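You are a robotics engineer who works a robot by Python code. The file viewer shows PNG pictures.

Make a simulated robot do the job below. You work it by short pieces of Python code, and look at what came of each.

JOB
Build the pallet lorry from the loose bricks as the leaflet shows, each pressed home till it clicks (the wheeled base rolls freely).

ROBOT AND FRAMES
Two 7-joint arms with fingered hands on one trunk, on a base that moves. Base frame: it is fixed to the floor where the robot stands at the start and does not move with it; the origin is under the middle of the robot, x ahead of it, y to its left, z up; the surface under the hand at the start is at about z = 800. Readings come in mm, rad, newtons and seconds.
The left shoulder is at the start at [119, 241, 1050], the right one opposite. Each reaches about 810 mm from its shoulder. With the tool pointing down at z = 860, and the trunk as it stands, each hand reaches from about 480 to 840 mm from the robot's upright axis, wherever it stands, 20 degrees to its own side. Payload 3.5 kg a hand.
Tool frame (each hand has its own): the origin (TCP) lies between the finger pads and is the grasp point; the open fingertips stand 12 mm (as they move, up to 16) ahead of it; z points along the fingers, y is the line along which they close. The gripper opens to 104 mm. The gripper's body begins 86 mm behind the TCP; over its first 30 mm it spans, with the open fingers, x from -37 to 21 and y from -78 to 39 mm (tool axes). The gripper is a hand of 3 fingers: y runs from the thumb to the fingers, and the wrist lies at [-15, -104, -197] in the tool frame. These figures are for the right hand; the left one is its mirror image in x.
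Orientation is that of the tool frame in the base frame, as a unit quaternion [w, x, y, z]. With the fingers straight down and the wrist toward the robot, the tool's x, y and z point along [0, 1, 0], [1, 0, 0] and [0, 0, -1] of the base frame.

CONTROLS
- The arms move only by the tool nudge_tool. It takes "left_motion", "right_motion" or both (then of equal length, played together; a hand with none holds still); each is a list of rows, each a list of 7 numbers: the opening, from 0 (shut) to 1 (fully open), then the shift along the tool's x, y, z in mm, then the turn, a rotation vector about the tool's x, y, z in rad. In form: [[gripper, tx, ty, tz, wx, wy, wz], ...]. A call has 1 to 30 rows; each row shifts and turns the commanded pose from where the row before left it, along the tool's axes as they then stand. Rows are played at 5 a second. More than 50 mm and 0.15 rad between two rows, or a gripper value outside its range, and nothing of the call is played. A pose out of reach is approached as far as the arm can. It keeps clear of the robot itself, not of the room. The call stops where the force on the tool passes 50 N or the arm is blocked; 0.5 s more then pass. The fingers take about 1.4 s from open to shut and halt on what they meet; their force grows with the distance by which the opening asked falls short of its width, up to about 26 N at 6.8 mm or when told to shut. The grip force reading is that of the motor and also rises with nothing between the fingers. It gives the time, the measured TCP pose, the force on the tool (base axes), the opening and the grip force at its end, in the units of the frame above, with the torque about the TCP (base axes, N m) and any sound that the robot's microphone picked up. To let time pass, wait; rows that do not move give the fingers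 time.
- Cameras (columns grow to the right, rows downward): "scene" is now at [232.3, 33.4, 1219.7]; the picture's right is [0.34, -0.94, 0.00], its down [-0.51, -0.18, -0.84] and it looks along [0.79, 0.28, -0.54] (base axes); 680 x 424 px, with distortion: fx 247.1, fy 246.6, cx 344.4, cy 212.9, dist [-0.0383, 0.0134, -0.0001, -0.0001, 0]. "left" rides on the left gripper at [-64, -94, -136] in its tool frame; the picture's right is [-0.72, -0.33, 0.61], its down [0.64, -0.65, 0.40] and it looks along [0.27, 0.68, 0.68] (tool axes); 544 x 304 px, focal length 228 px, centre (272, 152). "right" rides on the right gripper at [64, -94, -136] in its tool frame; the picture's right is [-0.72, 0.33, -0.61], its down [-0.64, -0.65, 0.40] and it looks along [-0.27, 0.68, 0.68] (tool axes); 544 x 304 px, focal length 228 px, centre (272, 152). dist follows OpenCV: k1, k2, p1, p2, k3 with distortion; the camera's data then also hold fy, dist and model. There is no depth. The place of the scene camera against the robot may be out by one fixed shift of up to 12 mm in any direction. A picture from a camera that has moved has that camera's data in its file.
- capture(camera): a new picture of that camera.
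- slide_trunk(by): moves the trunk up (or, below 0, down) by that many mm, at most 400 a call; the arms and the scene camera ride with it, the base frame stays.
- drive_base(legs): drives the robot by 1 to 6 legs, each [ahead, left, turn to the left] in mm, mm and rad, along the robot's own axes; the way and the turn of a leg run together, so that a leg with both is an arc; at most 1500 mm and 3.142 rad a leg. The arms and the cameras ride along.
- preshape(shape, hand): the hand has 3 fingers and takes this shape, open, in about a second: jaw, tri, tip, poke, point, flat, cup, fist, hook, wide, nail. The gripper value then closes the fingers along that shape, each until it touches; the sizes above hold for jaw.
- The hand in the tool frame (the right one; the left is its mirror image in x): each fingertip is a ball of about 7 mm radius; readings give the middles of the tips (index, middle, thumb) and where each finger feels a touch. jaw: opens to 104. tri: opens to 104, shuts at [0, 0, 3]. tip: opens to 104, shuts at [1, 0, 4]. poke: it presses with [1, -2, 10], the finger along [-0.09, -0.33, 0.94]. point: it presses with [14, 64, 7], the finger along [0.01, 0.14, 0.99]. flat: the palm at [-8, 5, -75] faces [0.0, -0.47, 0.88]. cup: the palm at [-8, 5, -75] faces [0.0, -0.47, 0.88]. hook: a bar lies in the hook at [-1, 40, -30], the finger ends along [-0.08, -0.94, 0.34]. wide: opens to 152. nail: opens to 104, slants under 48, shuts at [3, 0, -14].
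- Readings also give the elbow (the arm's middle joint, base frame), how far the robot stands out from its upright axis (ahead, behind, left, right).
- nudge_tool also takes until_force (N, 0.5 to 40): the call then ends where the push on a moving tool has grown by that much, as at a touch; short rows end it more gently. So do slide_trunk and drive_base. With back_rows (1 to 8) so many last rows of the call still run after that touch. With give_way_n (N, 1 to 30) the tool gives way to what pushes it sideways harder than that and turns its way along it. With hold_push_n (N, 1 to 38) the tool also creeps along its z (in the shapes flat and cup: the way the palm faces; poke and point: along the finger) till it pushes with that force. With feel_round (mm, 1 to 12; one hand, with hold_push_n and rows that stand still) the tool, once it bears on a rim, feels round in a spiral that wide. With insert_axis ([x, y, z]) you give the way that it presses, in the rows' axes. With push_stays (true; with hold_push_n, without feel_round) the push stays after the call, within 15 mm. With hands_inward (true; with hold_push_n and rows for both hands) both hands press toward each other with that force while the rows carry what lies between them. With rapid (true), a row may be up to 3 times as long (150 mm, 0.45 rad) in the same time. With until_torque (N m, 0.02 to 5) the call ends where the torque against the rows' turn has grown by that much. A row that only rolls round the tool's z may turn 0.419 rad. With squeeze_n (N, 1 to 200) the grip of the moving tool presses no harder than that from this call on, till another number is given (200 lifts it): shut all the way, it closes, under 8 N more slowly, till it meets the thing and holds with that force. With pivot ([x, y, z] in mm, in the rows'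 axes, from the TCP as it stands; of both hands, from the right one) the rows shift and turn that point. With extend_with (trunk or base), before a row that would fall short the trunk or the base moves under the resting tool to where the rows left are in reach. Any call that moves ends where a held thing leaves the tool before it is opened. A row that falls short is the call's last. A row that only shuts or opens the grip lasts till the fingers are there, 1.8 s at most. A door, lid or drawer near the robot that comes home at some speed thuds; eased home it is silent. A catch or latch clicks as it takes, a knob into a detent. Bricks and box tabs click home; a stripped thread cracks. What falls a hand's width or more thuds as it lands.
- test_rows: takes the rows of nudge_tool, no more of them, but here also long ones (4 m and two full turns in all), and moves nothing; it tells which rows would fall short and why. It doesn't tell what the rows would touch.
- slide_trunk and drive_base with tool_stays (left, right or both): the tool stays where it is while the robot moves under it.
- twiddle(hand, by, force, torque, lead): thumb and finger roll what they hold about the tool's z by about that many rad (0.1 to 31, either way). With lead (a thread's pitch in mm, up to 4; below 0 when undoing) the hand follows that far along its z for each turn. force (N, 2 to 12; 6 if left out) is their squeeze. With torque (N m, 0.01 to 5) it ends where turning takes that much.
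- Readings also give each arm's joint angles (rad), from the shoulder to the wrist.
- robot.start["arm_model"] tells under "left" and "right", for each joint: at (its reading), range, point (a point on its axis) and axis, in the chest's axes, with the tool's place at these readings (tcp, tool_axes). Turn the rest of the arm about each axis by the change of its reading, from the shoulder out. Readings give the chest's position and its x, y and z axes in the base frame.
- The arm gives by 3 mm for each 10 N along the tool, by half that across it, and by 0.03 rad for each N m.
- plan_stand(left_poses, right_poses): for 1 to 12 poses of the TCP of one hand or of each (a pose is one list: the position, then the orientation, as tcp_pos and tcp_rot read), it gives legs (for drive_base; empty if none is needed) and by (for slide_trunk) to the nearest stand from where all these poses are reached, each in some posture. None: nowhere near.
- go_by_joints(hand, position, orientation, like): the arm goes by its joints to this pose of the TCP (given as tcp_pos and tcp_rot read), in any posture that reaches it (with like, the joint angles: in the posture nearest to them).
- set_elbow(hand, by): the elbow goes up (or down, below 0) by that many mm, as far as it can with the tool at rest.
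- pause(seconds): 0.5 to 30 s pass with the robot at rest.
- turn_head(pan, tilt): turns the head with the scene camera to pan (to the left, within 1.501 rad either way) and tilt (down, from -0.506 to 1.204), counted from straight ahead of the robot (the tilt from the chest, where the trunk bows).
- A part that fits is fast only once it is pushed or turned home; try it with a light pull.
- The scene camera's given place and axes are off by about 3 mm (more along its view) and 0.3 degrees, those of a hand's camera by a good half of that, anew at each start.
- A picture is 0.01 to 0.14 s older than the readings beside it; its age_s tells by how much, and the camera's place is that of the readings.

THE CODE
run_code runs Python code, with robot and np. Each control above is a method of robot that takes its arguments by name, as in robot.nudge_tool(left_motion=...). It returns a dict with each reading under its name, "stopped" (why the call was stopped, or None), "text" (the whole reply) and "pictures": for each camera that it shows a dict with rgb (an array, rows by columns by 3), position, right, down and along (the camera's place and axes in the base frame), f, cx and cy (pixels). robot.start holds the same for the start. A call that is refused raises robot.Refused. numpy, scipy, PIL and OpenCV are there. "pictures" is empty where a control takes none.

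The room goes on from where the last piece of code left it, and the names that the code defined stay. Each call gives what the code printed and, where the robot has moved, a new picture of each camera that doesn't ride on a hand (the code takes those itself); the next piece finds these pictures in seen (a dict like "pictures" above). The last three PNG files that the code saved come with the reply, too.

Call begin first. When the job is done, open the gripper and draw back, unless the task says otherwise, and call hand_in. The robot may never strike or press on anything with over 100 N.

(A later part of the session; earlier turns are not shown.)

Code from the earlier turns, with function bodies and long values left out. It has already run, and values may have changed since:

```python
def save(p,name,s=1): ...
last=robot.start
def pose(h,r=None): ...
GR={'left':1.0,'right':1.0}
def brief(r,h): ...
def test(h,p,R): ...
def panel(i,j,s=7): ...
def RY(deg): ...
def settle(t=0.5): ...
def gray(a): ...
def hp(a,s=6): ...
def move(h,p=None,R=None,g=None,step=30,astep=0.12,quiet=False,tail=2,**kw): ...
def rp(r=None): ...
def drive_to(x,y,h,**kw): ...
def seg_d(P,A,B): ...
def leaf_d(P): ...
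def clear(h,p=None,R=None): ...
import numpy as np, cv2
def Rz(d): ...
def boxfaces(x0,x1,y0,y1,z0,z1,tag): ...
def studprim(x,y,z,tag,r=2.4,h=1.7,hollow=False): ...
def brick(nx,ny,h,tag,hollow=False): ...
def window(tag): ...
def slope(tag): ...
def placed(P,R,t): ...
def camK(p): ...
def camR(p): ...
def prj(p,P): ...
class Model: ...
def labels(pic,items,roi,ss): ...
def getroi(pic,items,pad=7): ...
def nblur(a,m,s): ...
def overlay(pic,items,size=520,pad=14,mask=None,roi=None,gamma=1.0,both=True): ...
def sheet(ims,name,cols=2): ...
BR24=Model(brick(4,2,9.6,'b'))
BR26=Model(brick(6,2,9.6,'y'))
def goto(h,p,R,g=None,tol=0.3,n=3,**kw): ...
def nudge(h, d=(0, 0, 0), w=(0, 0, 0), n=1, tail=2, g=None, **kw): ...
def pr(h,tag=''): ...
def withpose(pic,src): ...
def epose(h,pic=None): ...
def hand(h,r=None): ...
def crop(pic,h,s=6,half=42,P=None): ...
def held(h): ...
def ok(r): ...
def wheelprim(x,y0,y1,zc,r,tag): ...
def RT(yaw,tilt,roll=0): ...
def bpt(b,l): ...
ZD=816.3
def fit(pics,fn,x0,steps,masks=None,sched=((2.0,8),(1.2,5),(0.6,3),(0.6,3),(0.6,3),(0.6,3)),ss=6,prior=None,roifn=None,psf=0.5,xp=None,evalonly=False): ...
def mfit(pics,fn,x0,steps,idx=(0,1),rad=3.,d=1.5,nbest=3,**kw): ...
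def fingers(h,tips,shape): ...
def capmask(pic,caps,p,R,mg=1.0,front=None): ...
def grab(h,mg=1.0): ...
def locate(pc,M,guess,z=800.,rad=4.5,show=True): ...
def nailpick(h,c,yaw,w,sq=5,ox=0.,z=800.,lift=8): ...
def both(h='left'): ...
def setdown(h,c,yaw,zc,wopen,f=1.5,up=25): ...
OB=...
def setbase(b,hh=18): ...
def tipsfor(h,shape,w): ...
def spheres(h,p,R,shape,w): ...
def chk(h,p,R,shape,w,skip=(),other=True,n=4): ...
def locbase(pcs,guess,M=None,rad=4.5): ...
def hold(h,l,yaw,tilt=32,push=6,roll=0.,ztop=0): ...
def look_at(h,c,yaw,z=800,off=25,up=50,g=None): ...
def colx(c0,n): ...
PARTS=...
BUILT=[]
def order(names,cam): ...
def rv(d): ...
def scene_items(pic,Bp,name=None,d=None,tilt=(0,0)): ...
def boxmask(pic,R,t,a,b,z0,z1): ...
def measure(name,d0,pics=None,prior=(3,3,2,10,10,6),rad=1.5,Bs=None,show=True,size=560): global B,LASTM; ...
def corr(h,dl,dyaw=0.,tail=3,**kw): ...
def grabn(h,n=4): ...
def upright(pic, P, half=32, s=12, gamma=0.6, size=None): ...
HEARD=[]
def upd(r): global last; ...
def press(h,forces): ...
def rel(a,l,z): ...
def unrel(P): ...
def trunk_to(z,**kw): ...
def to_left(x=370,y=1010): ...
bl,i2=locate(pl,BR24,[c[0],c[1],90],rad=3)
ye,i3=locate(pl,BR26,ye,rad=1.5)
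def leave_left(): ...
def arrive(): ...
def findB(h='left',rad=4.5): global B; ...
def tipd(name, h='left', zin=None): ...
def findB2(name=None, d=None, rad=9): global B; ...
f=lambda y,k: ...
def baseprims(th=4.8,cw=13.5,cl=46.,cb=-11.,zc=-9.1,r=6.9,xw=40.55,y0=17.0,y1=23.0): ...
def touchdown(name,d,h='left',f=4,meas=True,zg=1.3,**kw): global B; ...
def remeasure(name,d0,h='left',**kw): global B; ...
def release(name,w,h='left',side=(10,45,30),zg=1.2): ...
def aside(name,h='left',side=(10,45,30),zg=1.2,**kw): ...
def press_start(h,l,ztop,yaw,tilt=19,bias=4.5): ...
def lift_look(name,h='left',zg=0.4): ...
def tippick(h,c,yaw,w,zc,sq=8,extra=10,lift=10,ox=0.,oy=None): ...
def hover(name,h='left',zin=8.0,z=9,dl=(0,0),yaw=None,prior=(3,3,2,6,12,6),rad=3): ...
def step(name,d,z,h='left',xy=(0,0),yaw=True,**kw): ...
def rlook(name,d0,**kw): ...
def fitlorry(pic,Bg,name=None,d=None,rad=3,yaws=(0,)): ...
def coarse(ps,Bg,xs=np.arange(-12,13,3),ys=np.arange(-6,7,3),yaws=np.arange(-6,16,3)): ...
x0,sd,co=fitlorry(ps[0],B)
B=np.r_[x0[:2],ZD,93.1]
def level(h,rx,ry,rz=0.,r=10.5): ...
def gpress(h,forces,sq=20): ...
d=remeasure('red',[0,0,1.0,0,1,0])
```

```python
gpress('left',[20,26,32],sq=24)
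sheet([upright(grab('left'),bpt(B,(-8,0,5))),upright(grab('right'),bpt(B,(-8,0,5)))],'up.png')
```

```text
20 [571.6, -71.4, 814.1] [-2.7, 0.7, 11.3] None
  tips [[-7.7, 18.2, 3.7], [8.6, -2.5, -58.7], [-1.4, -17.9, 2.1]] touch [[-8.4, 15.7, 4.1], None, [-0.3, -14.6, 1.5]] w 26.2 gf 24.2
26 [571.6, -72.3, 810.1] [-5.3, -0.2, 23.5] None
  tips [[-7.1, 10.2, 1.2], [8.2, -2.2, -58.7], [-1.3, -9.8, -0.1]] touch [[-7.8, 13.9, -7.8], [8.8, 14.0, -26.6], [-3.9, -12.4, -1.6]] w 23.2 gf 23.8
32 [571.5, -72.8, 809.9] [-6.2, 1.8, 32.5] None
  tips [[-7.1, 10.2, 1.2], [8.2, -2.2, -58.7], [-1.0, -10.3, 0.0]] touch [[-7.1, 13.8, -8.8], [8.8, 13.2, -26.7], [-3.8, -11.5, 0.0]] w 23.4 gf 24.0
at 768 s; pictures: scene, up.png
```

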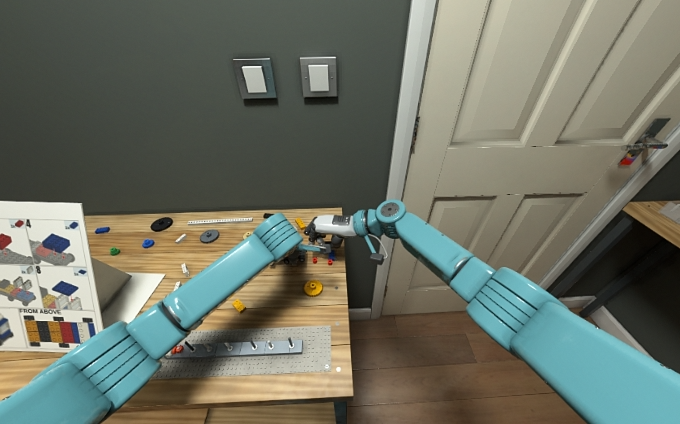

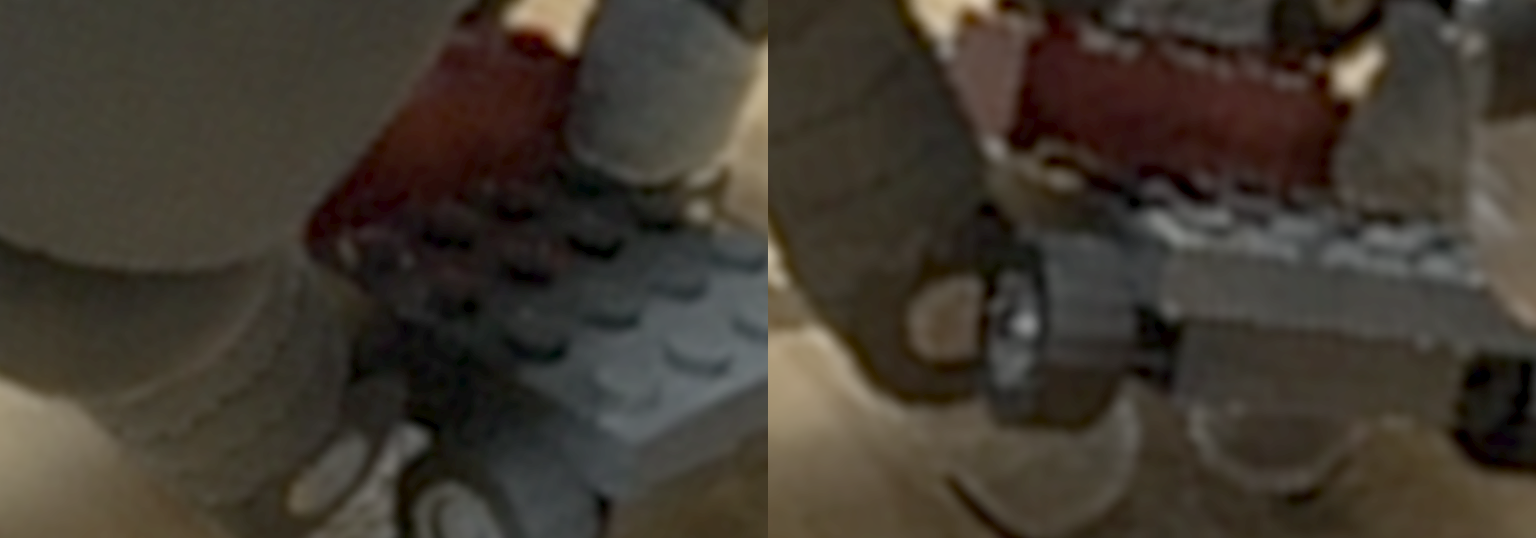

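```python
r=settle();print(r['text'])
pl=grab('left');pc=grab('right');save(pl,'left.png',2);save(pc,'right.png',2)
```

```text
t: 769.0
left_tcp_pos: [570.5, -74.2, 810.0]
left_tcp_rot: [0.001, 0.698, 0.715, 0.025]
left_ft_force: [-6.2, 1.7, 32.7]
left_mean force: [-6.69, 1.69, 32.61]
left_wrist_torque: [-0.05, 0.38, -0.02]
left_grip_width: 23.4
left_grip_force: 23.9
left_shape: tip
left_fingertips: [[-7.1, 10.2, 1.2], [8.2, -2.2, -58.7], [-1.0, -10.3, 0.0]]
left_touch: [[-7.7, 14.2, -8.8], [8.4, 13.1, -27.2], [-3.6, -12.5, -0.1]]
left_joint angles: [0.946, 0.243, -0.937, 1.45, 0.157, -1.44, 1.016]
left_elbow: [302.4, 156.8, 969.2]
right_tcp_pos: [574.5, -128.2, 843.9]
right_tcp_rot: [0.055, 0.185, 0.942, 0.274]
right_ft_force: [-0.1, -0.1, 0.4]
right_mean force: [-0.11, 0.5, -0.27]
right_wrist_torque: [0.0, 0.02, 0.03]
right_grip_width: 0.0
right_grip_force: 0.0
right_shape: poke
right_fingertips: [[2.0, 1.0, 3.4], [-9.2, -4.2, -47.2], [6.2, -3.4, -41.2]]
right_joint angles: [1.105, 0.099, -0.881, 0.749, 1.92, -0.881, -1.407]
right_elbow: [248.2, -379.4, 1005.7]
trunk travel left (down, up): [-263.0, 491.0]
robot x, y, heading: [-38.7, -80.9, -0.154]
stands out: [645.0, 240.0, 365.0, 326.0]
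chest position: [13.7, -90.0, 1170.2]
chest axes: [[0.9757, -0.1542, -0.1559], [0.1562, 0.9877, 0.0004], [0.1539, -0.0247, 0.9878]]
head pan, tilt: [-0.052, 0.7]
at 769 s; pictures: scene, left.png, right.png
```

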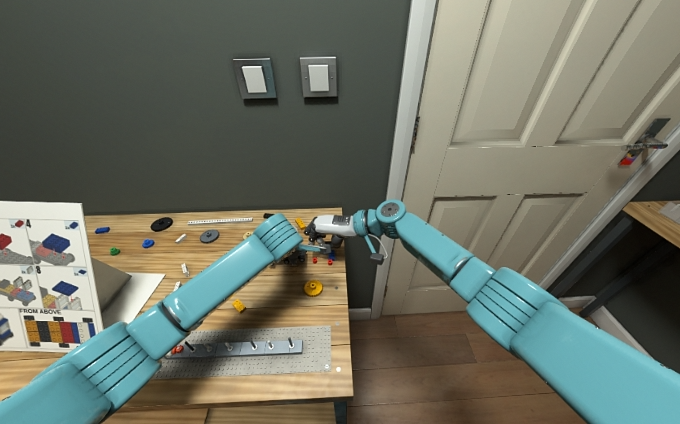

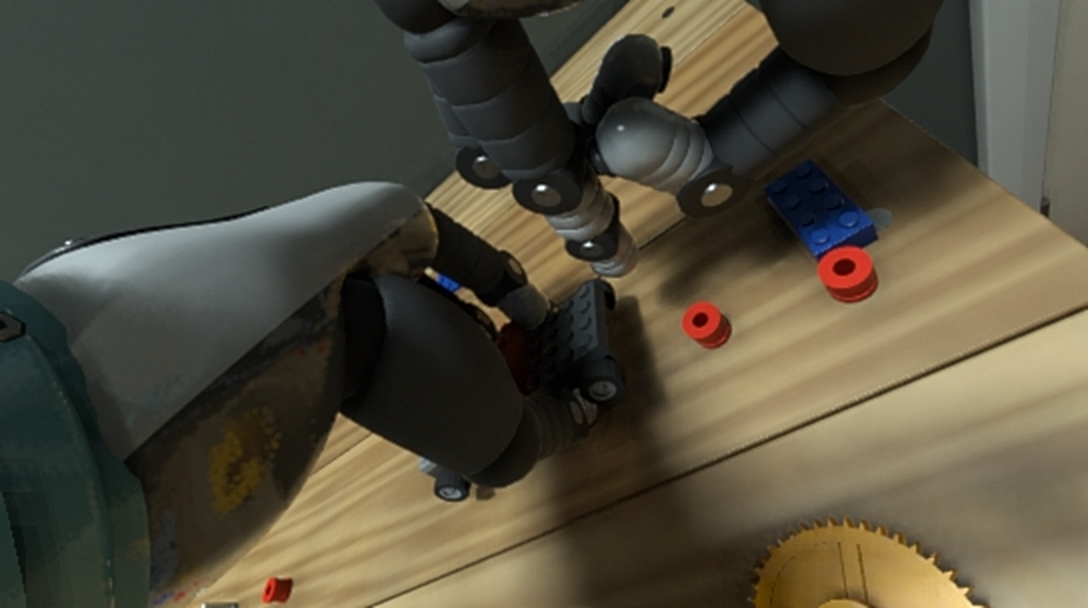

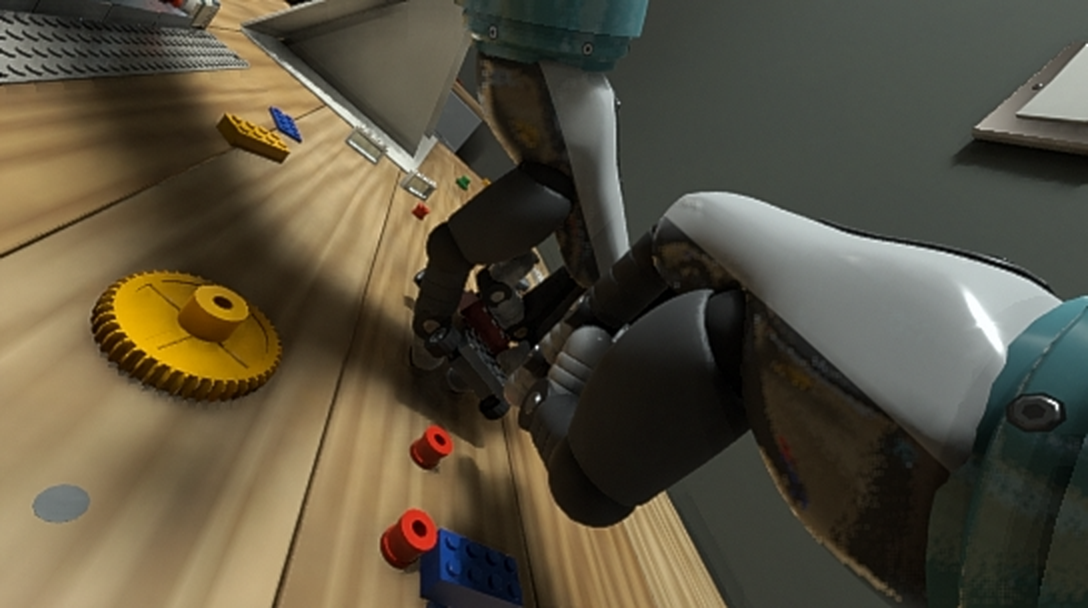

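```python
r=upd(robot.nudge_tool(left_motion=[[0,0,0,0,0,0,0]]*10,hold_push_n=1.5,squeeze_n=6));brief(r,'left');hand('left')
ims=[]
for w in [26,30,34,38,44,52]:
    r=nudge('left',(0,0,0),g=w/104,tail=1);print(w,r['left_tcp_pos'],r['left_ft_force'],r['stopped']);hand('left')
    ims.append(upright(grab('right'),bpt(B,(-8,0,5)),half=50,s=6))
sheet(ims,'up.png',3)
```

```text
left t 771.1 pos [571.5, -70.4, 811.2] q [-0.006, 0.697, 0.716, 0.027] F [0.4, -0.7, 2.3] w 18.1 gf 6.0 stop None
   > left joints allow a turn about the tool's z of: [1.92, -1.222]
  tips [[0.1, 13.3, 2.0], [8.2, -2.2, -58.7], [0.2, -12.3, 2.3]] touch [[-1.4, 18.9, -15.4], [8.7, 14.5, -26.0], [-1.2, -12.4, -4.5]] w 18.1 gf 6.0
26 [572.0, -70.1, 811.4] [0.2, 0.1, 2.9] None
  tips [[-1.2, 16.7, 2.7], [8.2, -2.2, -58.7], [-0.6, -15.8, 1.9]] touch [None, None, [-3.6, -17.4, 9.7]] w 24.5 gf 0.1
30 [571.8, -70.1, 811.5] [0.9, 0.9, 2.8] None
  tips [[-1.2, 18.6, 3.0], [8.2, -2.2, -58.7], [0.5, -20.5, 2.4]] touch [None, None, [-3.1, -22.4, 10.5]] w 30.0 gf 0.0
34 [571.8, -70.2, 813.7] [1.2, -1.1, 4.2] None
  tips [[0.1, 24.1, 4.8], [7.3, -3.5, -47.5], [-0.5, -27.1, 2.9]] touch [None, None, [-4.0, -29.4, 12.1]] w 33.6 gf 0.1
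38 [571.6, -70.4, 813.8] [-0.4, -0.4, 1.6] None
  tips [[-0.3, 26.2, 4.4], [7.3, -3.5, -47.5], [0.2, -29.6, 3.6]] touch [None, None, [-3.9, -33.1, 12.2]] w 37.4 gf 0.0
44 [571.6, -70.1, 813.8] [0.2, -0.4, 1.4] None
  tips [[-0.2, 29.0, 4.5], [7.3, -3.5, -47.5], [0.2, -30.1, 2.6]] touch [None, None, [-2.7, -33.9, 11.9]] w 42.4 gf 0.0
52 [571.7, -70.2, 813.6] [0.2, 0.4, -1.3] None
  tips [[0.5, 33.2, 4.3], [7.3, -3.5, -47.5], [0.4, -34.3, 2.3]] touch None w 51.6 gf 0.1
at 778 s; pictures: scene, up.png
```

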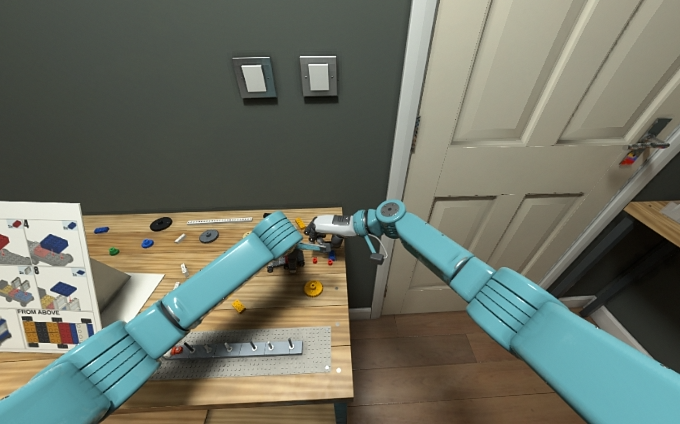

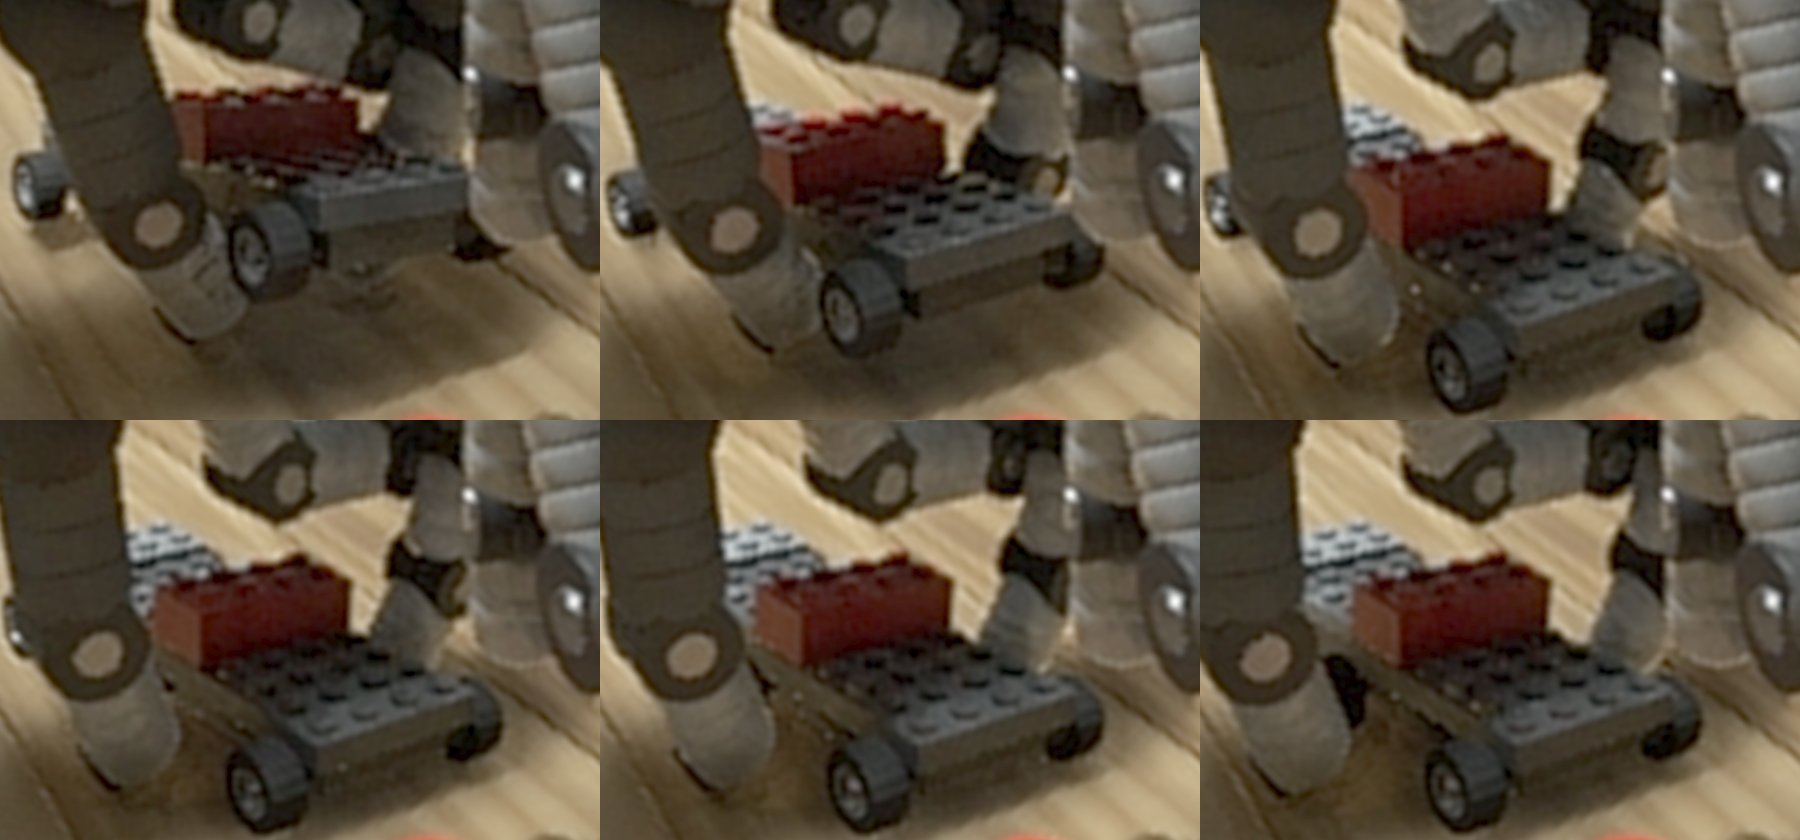

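```python
ok(nudge('left',(0,0,50),n=10,until_force=4))
ok(move('left',bpt(B,(-8,0,10))+[10,55,30],RY(0),quiet=True,tail=3,step=20))
pl=grab('left');BUILT.append('red')
g=coarse([pl],B,xs=np.arange(-6,19,3),ys=np.arange(-6,7,3),yaws=np.arange(-9,10,3));BUILT.pop()
x,sd,co=fitlorry(pl,g,'red',np.zeros(6));print(x,co);B=np.r_[x[:2],ZD,x[3]]
d=remeasure('red',[0,0,0.8,0,0,0])
save(pl,'left.png',2)
```

```text
[(np.float64(0.429), array([572.38, -52.9 , 816.3 ,  92.67])), (np.float64(0.454), array([572.52, -55.89, 816.3 ,  89.67])), (np.float64(0.458), array([572.52, -55.89, 816.3 ,  92.67]))]
[573.13 -54.02 814.93  92.17] [0.633]
  lorry by left [573.17 -54.02 814.86  92.15] [0.04 0.02 0.09 0.03] [0.635]
  lorry by right [572.6  -51.54 815.84  92.3 ] [0.12 0.2  0.11 0.08] [0.576]
  part red d [-0.05  0.08  0.55  2.26 -1.34  0.26] sd [0.06 0.04 0.04 0.19 0.3  0.12] [0.525, 0.446]
at 782 s; pictures: scene, ov.png, left.png
```

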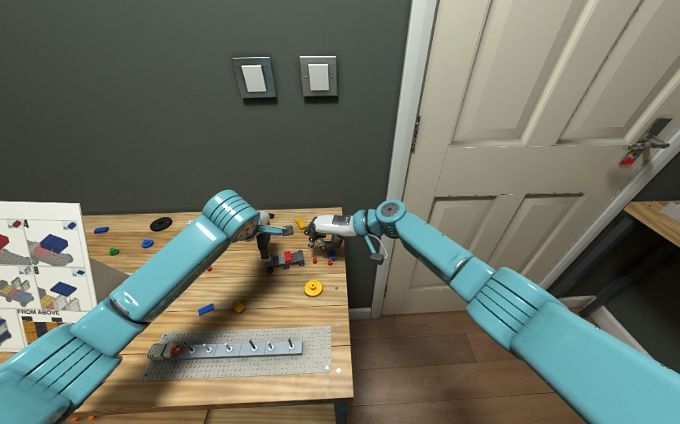

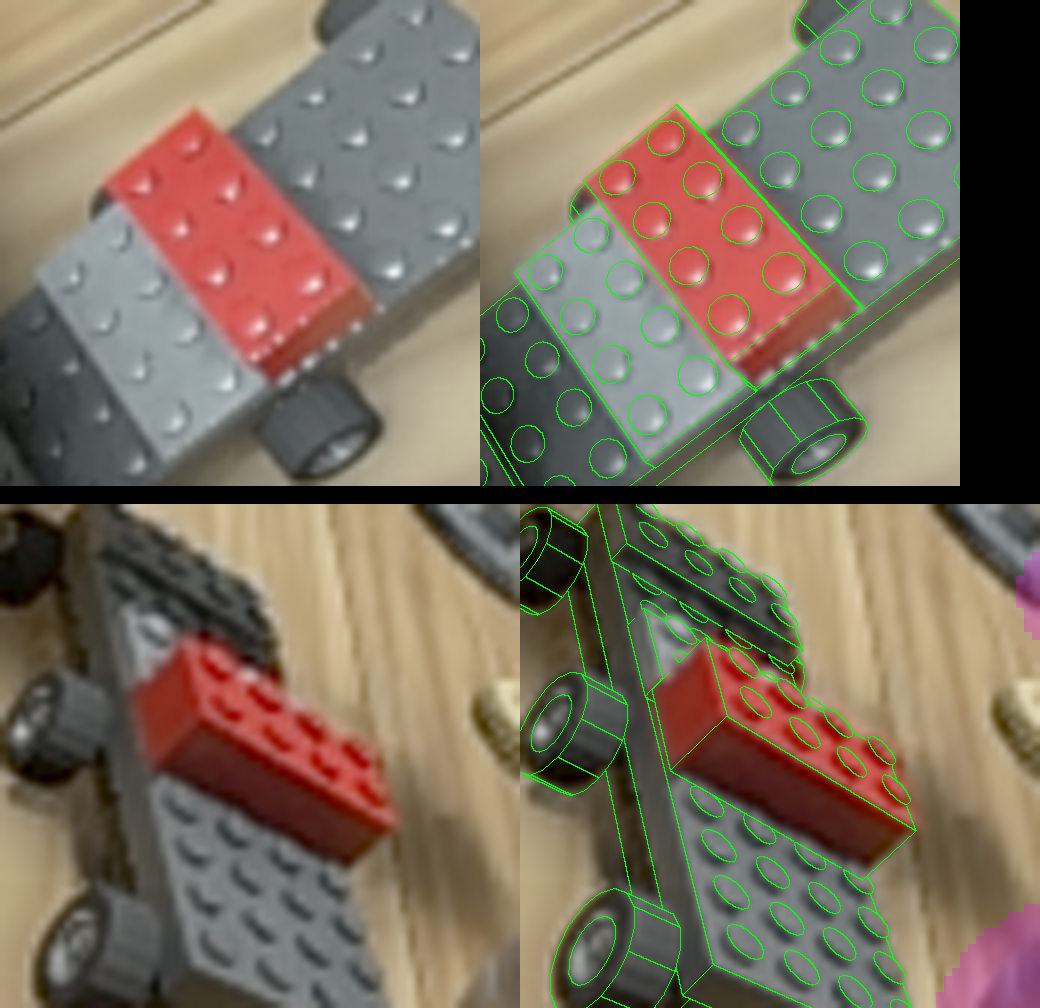

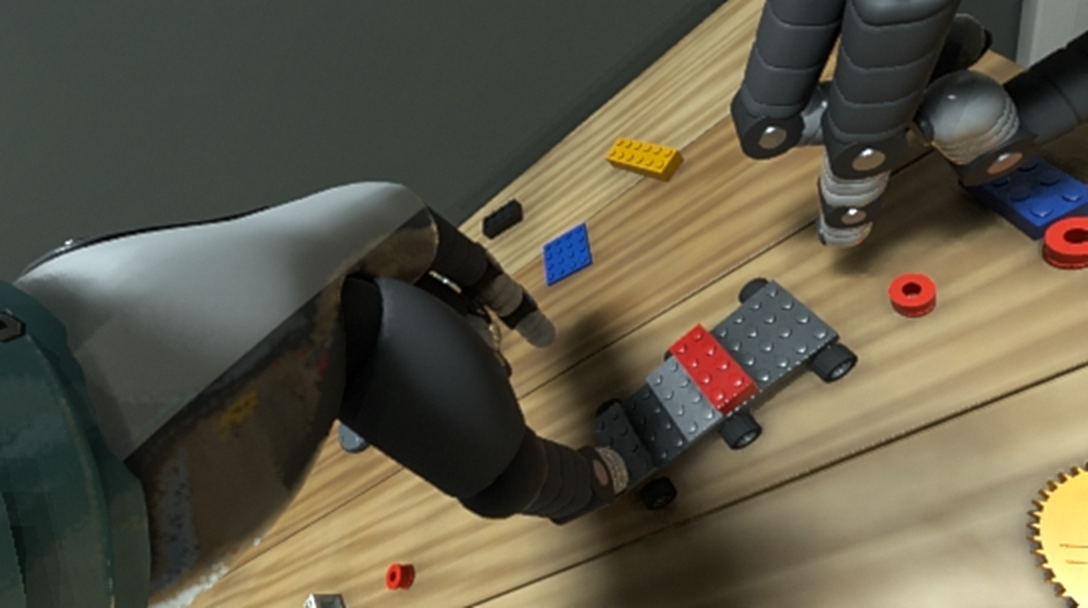

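```python
def press(h,forces,rows=7):
    z0=last[h+'_tcp_pos'][2]
    for f in forces:
        n0=len(HEARD);r=upd(robot.nudge_tool(**{h+'_motion':[[GR[h],0,0,0,0,0,0]]*rows},hold_push_n=f))
        print(f,r[h+'_tcp_pos'],r[h+'_ft_force'],r[h+'_fingertips'][0],r['stopped'])
        if len(HEARD)>n0: return True
        if r['stopped'] or r[h+'_tcp_pos'][2]<z0-6 or abs(r[h+'_fingertips'][0][1]-1)>6: print('GUARD');return False
    return False
upd(robot.preshape(shape='poke',hand='left'));GR['left']=1.0
press_start('left',(-8,6),9.6+0.8,B[3]-90)
press('left',[10,18,24,30])
d=lift_look('red',zg=0.2)
```

```text
chk left [(47.7, 'ygear'), (48.2, 'otherhand'), (58.1, 'bush1'), (81.5, 'motor')]
touch [564.5, -60.8, 835.4] True
  tips [[-1.3, 6.2, 5.0], [9.2, -3.5, -47.0], [-37.4, 39.2, -30.4]] touch [[0.5, 7.5, 11.6], None, None] w 0.0 gf 0.1
10 [565.0, -61.0, 835.1] [2.4, 1.0, 8.7] [-1.9, -0.1, 3.1] None
18 [564.8, -61.5, 834.6] [-0.8, 0.4, 17.3] [-1.9, -0.1, 3.1] None
   !!! 795.0 heard: click
24 [565.8, -61.9, 834.3] [2.1, 0.2, 24.4] [-2.0, -1.0, 1.7] None
  lorry by left [571.13 -54.49 815.4   93.49] [0.17 0.11 0.32 0.17] [0.964]
  lorry by right [571.43 -51.88 815.88  94.52] [0.28 0.45 0.23 0.25] [0.857]
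  part red d [-0.22  2.97 -0.85  2.49  3.22  4.33] sd [0.09 0.11 0.12 0.46 0.6  0.23] [0.812, 0.792]
at 800 s; pictures: scene, ov.png
```

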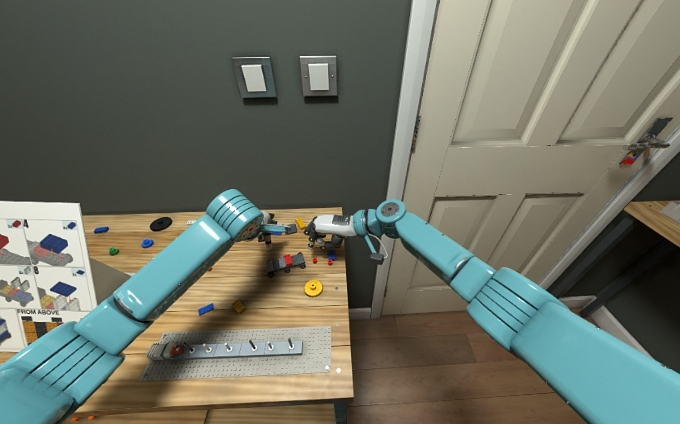

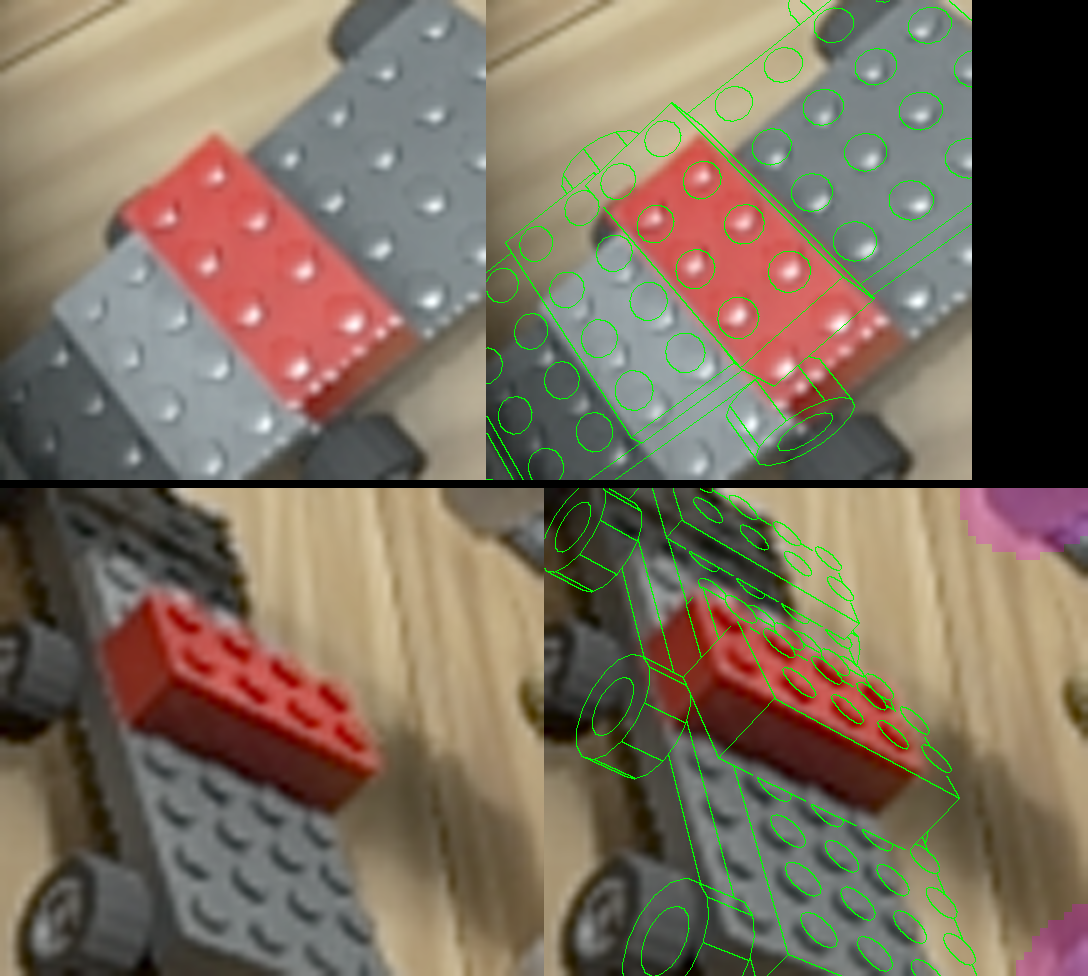

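```python
hand('left');BUILT.append('red')
def refind(h='left',wide=False):
    global B
    p=grab(h);x,sd,co=fitlorry(p,B)
    if co[0]>0.75 or wide:
        g=coarse([p],B,xs=np.arange(-15,16,3),ys=np.arange(-12,13,3),yaws=np.arange(-9,10,3));x,sd,co=fitlorry(p,g)
    print('lorry',x,co);B=np.r_[x[:2],ZD,x[3]];setbase(B,hh=18+max(PARTS[n][2][2]+PARTS[n][3][2] for n in BUILT));return p,x
p,x=refind()
d=remeasure('red',[0,0,0.1,0,0,0])
save(p,'left.png',2)
```

```text
tips [[-0.4, 6.9, 4.9], [9.2, -3.5, -47.0], [-36.8, 39.1, -30.8]] touch None w 0.0 gf 0.0
[(np.float64(0.334), array([562.15, -55.04, 816.3 ,  96.49])), (np.float64(0.405), array([562.15, -55.04, 816.3 ,  99.49])), (np.float64(0.414), array([559.15, -55.22, 816.3 ,  99.49]))]
lorry [561.49 -55.36 815.96  97.39] [0.603]
  lorry by left [561.48 -55.3  815.89  97.41] [0.04 0.02 0.09 0.03] [0.659]
  lorry by right [561.55 -51.98 815.6   97.51] [0.09 0.17 0.09 0.07] [0.528]
  part red d [ 0.01 -0.07  0.07  0.7  -0.96  0.23] sd [0.04 0.04 0.04 0.19 0.26 0.12] [0.564, 0.44]
at 800 s; pictures: ov.png, left.png
```

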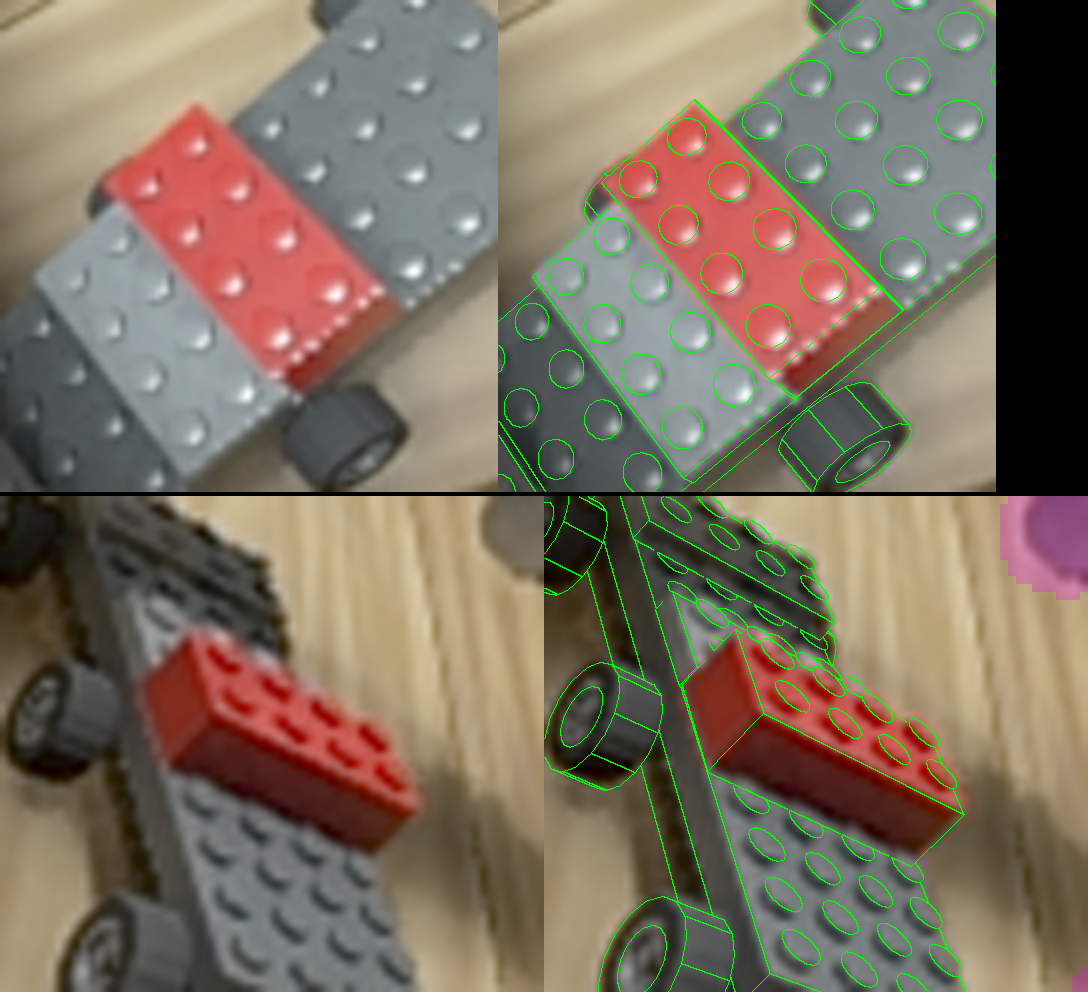

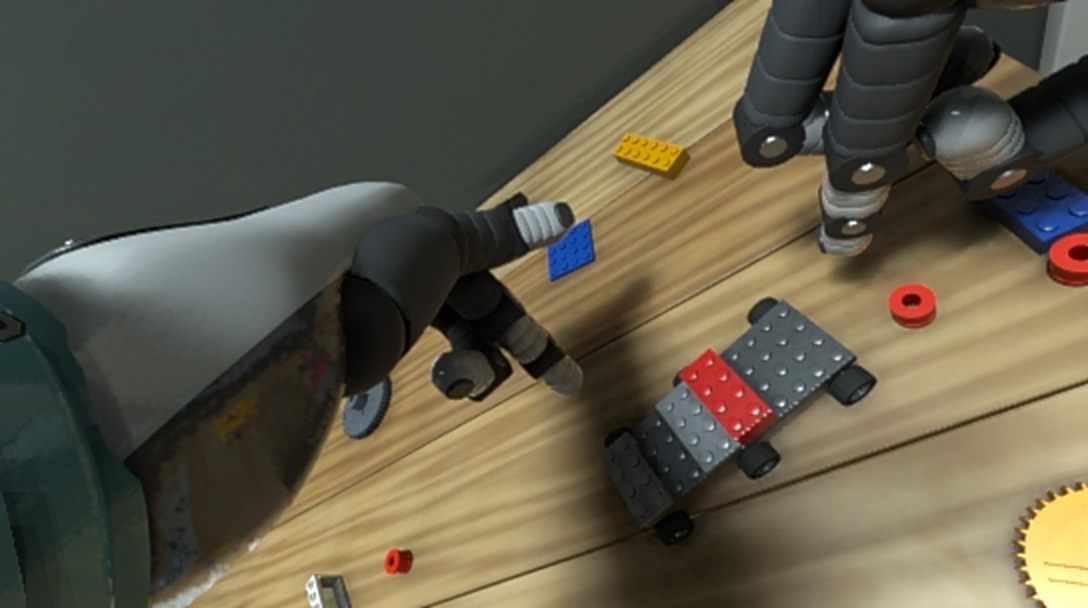

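```python
ok(move('left',(560,40,900),RY(-5),quiet=True))
for sh in ['jaw','tip','poke','tip']:
    r=upd(robot.preshape(shape=sh,hand='left'));settle();print(sh,r['stopped']);hand('left')
GR['left']=43/104;nudge('left',tail=3);hand('left')
```

```text
jaw None
  tips [[-5.8, 57.5, 3.1], [10.9, 59.2, 4.4], [-38.3, 43.0, -35.4]] touch None w 43.6 gf 0.1
tip None
  tips [[0.2, 58.2, 2.1], [8.8, -4.0, -47.3], [-0.3, -58.7, 1.1]] touch None w 97.6 gf 0.0
poke None
  tips [[-1.7, 1.5, 3.4], [8.9, -3.3, -46.9], [-6.2, -2.7, -41.2]] touch None w 0.0 gf 0.2
tip None
  tips [[-0.5, 57.4, 2.0], [8.9, -3.3, -46.9], [0.1, -60.3, 1.0]] touch None w 97.7 gf 0.1
  tips [[0.3, 28.8, 4.5], [9.3, -3.9, -47.9], [0.4, -30.3, 3.4]] touch None w 42.7 gf 0.1
at 810 s; pictures: scene
```

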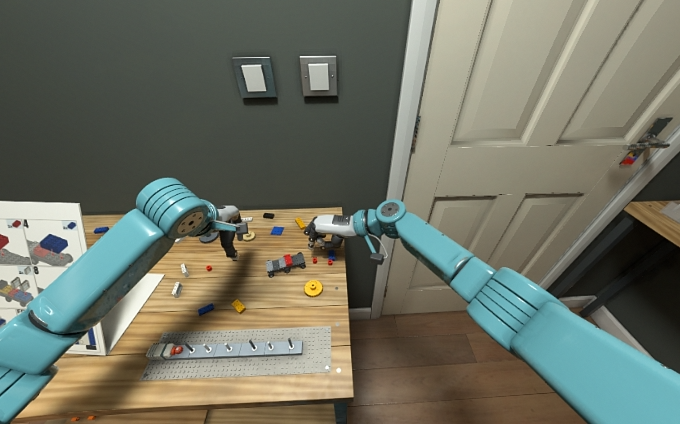

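```python
def shape(h,sh,g=None):
    for i in range(3):
        upd(robot.preshape(shape=sh,hand=h));GR[h]=1.0;settle()
        T=last[h+'_fingertips'][2]
        if abs(T[0])<20 and T[1]<10: break
        print('thumb odd',T);upd(robot.preshape(shape='tip' if sh!='tip' else 'jaw',hand=h));settle()
    if g is not None: nudge(h,g=g,tail=3)
def travel():
    ok(nudge('right',(0,0,70),n=3));ok(move('right',rel(497,-179,1150),RY(np.degrees(rp()[2])),quiet=True))
    ok(move('left',(560,50,900),RY(-30),quiet=True))
    ok(trunk_to(1530))
    ok(move('left',rel(590,190,1170),RY(np.degrees(rp()[2])-27),quiet=True))
    e=unrel(last['left_elbow']);print(e)
    if e[2]>1320: upd(robot.set_elbow(hand='left',by=float(1310-e[2])))
    print(unrel(last['left_elbow']),last['stands out'],last['left_tcp_pos'],last['right_tcp_pos'])
    assert last['stands out'][2]<400 and unrel(last['left_elbow'])[1]>220
def into_gap():
    to_left()
    ok(move('left',(790,560,1170),RY(-95),quiet=True));clear('left')
    ok(trunk_to(1380));clear('left');ok(trunk_to(1250));clear('left')
travel();into_gap()
pl=grab('left')
bl,i2=locate(pl,BR24,bl);ye,i3=locate(pl,BR26,ye);sheet([i2,i3],'ov.png',2)
print(test('left',(bl[0],bl[1],810),RY(bl[2]-180))['text']);clear('left',(bl[0],bl[1],810),RY(bl[2]-180))
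```

```text
[ 241.59  344.03 1347.3 ]
[ 229.82  280.98 1314.1 ] [636.0, 240.0, 339.0, 458.0] [571.8, 16.6, 1169.7] [426.1, -333.9, 1510.2]
base [-68.4, 56.8, -0.156] None
base [44.4, 1083.0, -1.133] None
base [375.0, 1010.3, -1.136] None
left (wall,leaflet) {'tcp': (120, 186), 'wrist': (119, 333), 'cam': (196, 247), 'fore': (162, 316), 'elbow': (248, 359)}
left (wall,leaflet) {'tcp': (126, 180), 'wrist': (119, 333), 'cam': (197, 247), 'fore': (161, 316), 'elbow': (245, 360)}
left (wall,leaflet) {'tcp': (126, 157), 'wrist': (120, 212), 'cam': (198, 113), 'fore': (156, 201), 'elbow': (229, 290)}
left (wall,leaflet) {'tcp': (126, 220), 'wrist': (119, 151), 'cam': (197, 83), 'fore': (147, 161), 'elbow': (204, 291)}
loc [810.84 496.97  91.84] [0.08 0.11 0.44] [0.428]
loc [829.28 607.09 -45.98] [0.04 0.04 0.15] [0.416]
every row is in reach
left fingertips at the last pose, as now bent (base frame): [[811.0, 468.0, 805.0], [819.0, 502.0, 856.0], [809.0, 527.0, 806.0]]
left (wall,leaflet) {'tcp': (97, 289), 'wrist': (102, 180), 'cam': (178, 144), 'fore': (136, 159), 'elbow': (204, 291)}
at 843 s; pictures: scene, ov.png
```

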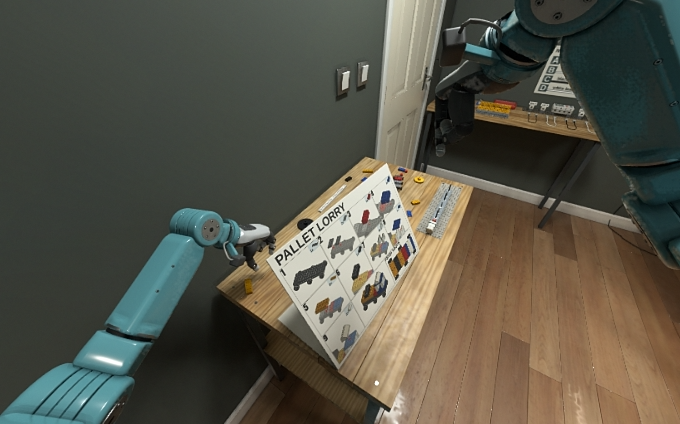

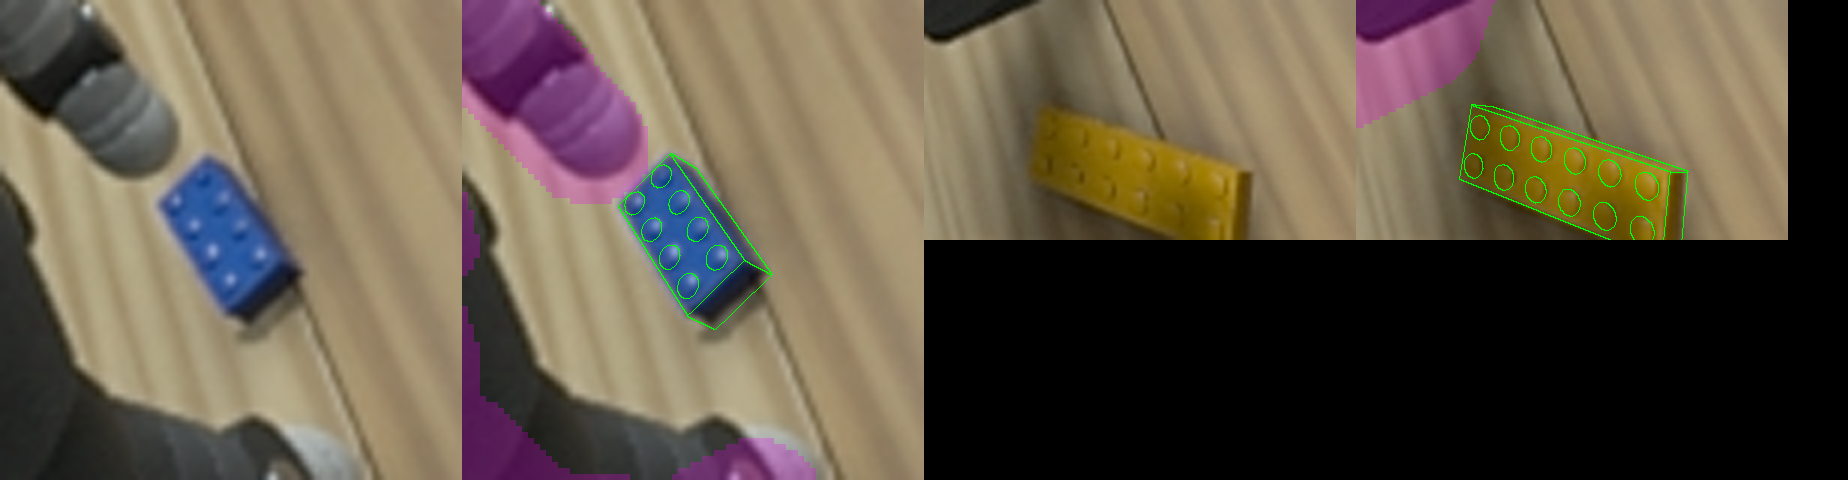

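```python
ok(move('left',(bl[0],bl[1],850),RY(bl[2]-180),quiet=True,tail=3));clear('left')
pl=grab('left');bl,i2=locate(pl,BR24,bl,rad=1.5)
tippick('left',bl,bl[2]-180,32,807.3,lift=12,sq=10);del OB['blue4']
def shake(h='left'):
    a=crop(grab(h),h)
    rows=[[0,0,0,-8,0,0,0],[0,0,0,8,0,0,0],[0,8,0,0,0,0,0],[0,-8,0,0,0,0,0],[0,0,8,0,0,0,0],[0,0,-8,0,0,0,0]]*3+[[0]*7]*2
    r=upd(robot.nudge_tool(**{h+'_motion':rows}));print(r['stopped']);settle(5);hand(h)
    sheet([a,crop(grab(h),h)],'ov.png')
ok(move('left',(795,540,826),None,quiet=True));shake()
```

```text
left (wall,leaflet) {'tcp': (98, 269), 'wrist': (105, 168), 'cam': (180, 124), 'fore': (143, 134), 'elbow': (221, 222)}
loc [810.81 496.14  92.53] [0.06 0.07 0.37] [0.582]
touched [812.0, 496.8, 812.3]
  tips [[0.4, 28.2, 3.5], [9.3, -3.9, -47.9], [0.8, -29.1, 3.4]] touch [[-3.2, 30.1, 12.5], None, None] w 41.6 gf 0.0
at [812.0, 496.8, 812.3] want [810.76 497.24 810.7 ]
shut [812.1, 496.8, 812.2] [0.3, -0.5, 0.7] None
  tips [[-0.8, 20.6, 3.6], [9.3, -3.7, -51.4], [0.3, -20.9, 2.9]] touch [[-0.7, 17.0, 3.5], None, [-0.8, -14.7, 3.2]] w 27.3 gf 10.7
lift [811.2, 496.4, 823.7] None
  tips [[-0.8, 20.6, 3.6], [8.8, -2.5, -59.4], [0.3, -20.9, 2.9]] touch [[-0.3, 17.4, 4.4], None, [-0.5, -14.9, 3.0]] w 26.8 gf 10.2
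None
  tips [[-0.8, 20.6, 3.6], [8.8, -2.5, -59.4], [-0.5, -19.4, 3.1]] touch [[0.9, 16.9, 3.4], None, [-0.5, -15.5, 3.1]] w 27.3 gf 10.4
at 862 s; pictures: scene, ov.png
```

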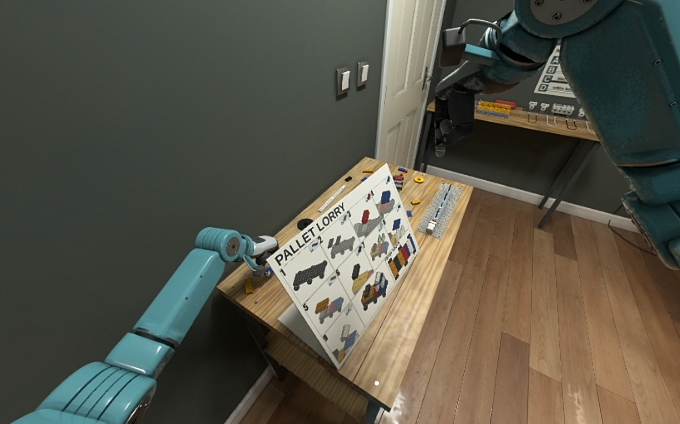

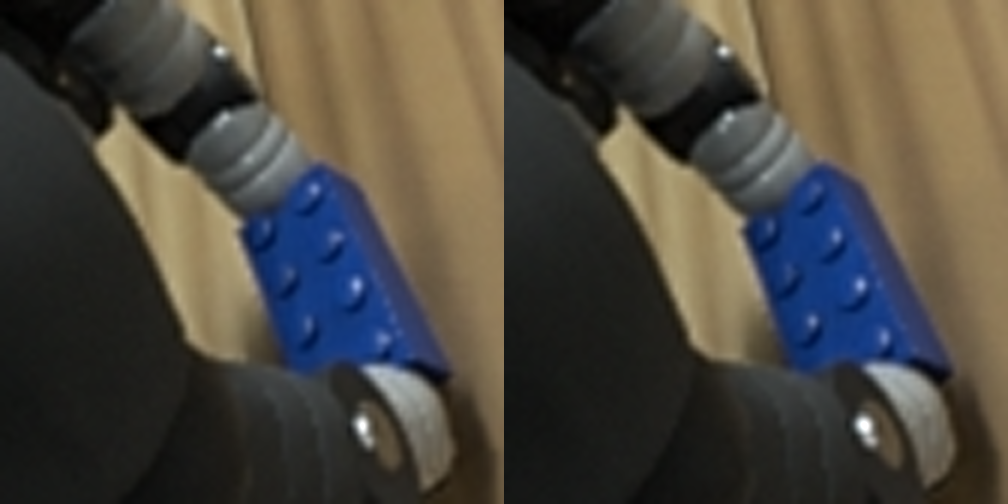

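```python
def leave_left():
    ok(move('left',(795,565,885),RY(-95),quiet=True,step=15));clear('left')
    ok(trunk_to(1535));hand('left');print(last['left_tcp_pos'])
    ok(drive_to(50,1070,np.radians(-9)))
    ok(drive_to(-70,60,np.radians(-9)));ok(drive_to(-60,-80,np.radians(-9)));ok(drive_to(-15,-87,np.radians(-9)));hand('left');print(last['left_tcp_pos']);clear('left')
leave_left();arrive()
ok(move('left',bpt(B,(-8,0,10))+[10,55,40],RY(0),quiet=True,tail=3,step=15))
p,x=refind()
ok(move('right',(560,-220,950),RT(65,32),quiet=True));ok(move('right',bpt(B,(-92,-8,27)),RT(70,32),step=15,tail=3));print(last['right_elbow'],last['left_elbow'])
chk('right',*pose('right'),'poke',0)
sheet([overlay(p,scene_items(p,x),pad=6,mask=p['mask'],gamma=0.65,size=600)],'ov.png',1);save(grab('right'),'right.png',2)
```

```text
left (wall,leaflet) {'tcp': (124, 222), 'wrist': (117, 153), 'cam': (195, 86), 'fore': (146, 164), 'elbow': (204, 293)}
  tips [[-0.8, 20.6, 3.6], [8.8, -2.5, -59.4], [-0.5, -19.4, 3.1]] touch [[-0.1, 17.4, 3.5], None, [-0.2, -14.7, 2.5]] w 27.3 gf 9.8
[795.7, 563.3, 1172.0]
base [44.8, 1067.3, -0.172] None
base [-62.5, 50.1, -0.14] None
base [-61.2, -74.5, -0.162] None
base [-16.3, -91.7, -0.153] None
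  tips [[-0.8, 20.6, 3.6], [8.8, -2.5, -59.4], [-0.3, -20.2, 3.2]] touch [[-0.4, 17.0, 4.1], None, [-0.1, -14.6, 2.4]] w 25.4 gf 9.9
[589.1, 7.6, 1172.5]
left (wall,leaflet) {'tcp': (234, 276), 'wrist': (318, 349), 'cam': (348, 350), 'fore': (407, 339), 'elbow': (585, 391)}
  tips [[-0.8, 20.6, 3.6], [8.8, -2.5, -59.4], [-0.3, -20.2, 3.2]] touch [[0.7, 16.8, 4.1], None, [0.5, -14.9, 3.3]] w 25.4 gf 10.0
[591.2, 7.0, 901.7] [328.1, 281.1, 1032.5]
left (wall,leaflet) {'tcp': (232, 292), 'wrist': (316, 183), 'cam': (346, 256), 'fore': (389, 146), 'elbow': (537, 181)}
lorry [561.16 -55.15 815.91  97.34] [0.561]
right t 897.2 pos [581.2, -143.1, 844.5] q [0.049, 0.168, 0.946, 0.271] F [0.0, -0.8, 0.5] w 0.0 gf 0.0 stop None
   > right joints allow a turn about the tool's z of: [0.349, -0.349]
[260.3, -400.7, 985.6] [329.1, 242.1, 997.2]
chk right [(27.7, 'bush1'), (35.0, 'base'), (35.3, 'blue2'), (37.4, 'bush2')]
at 897 s; pictures: scene, ov.png, right.png
```

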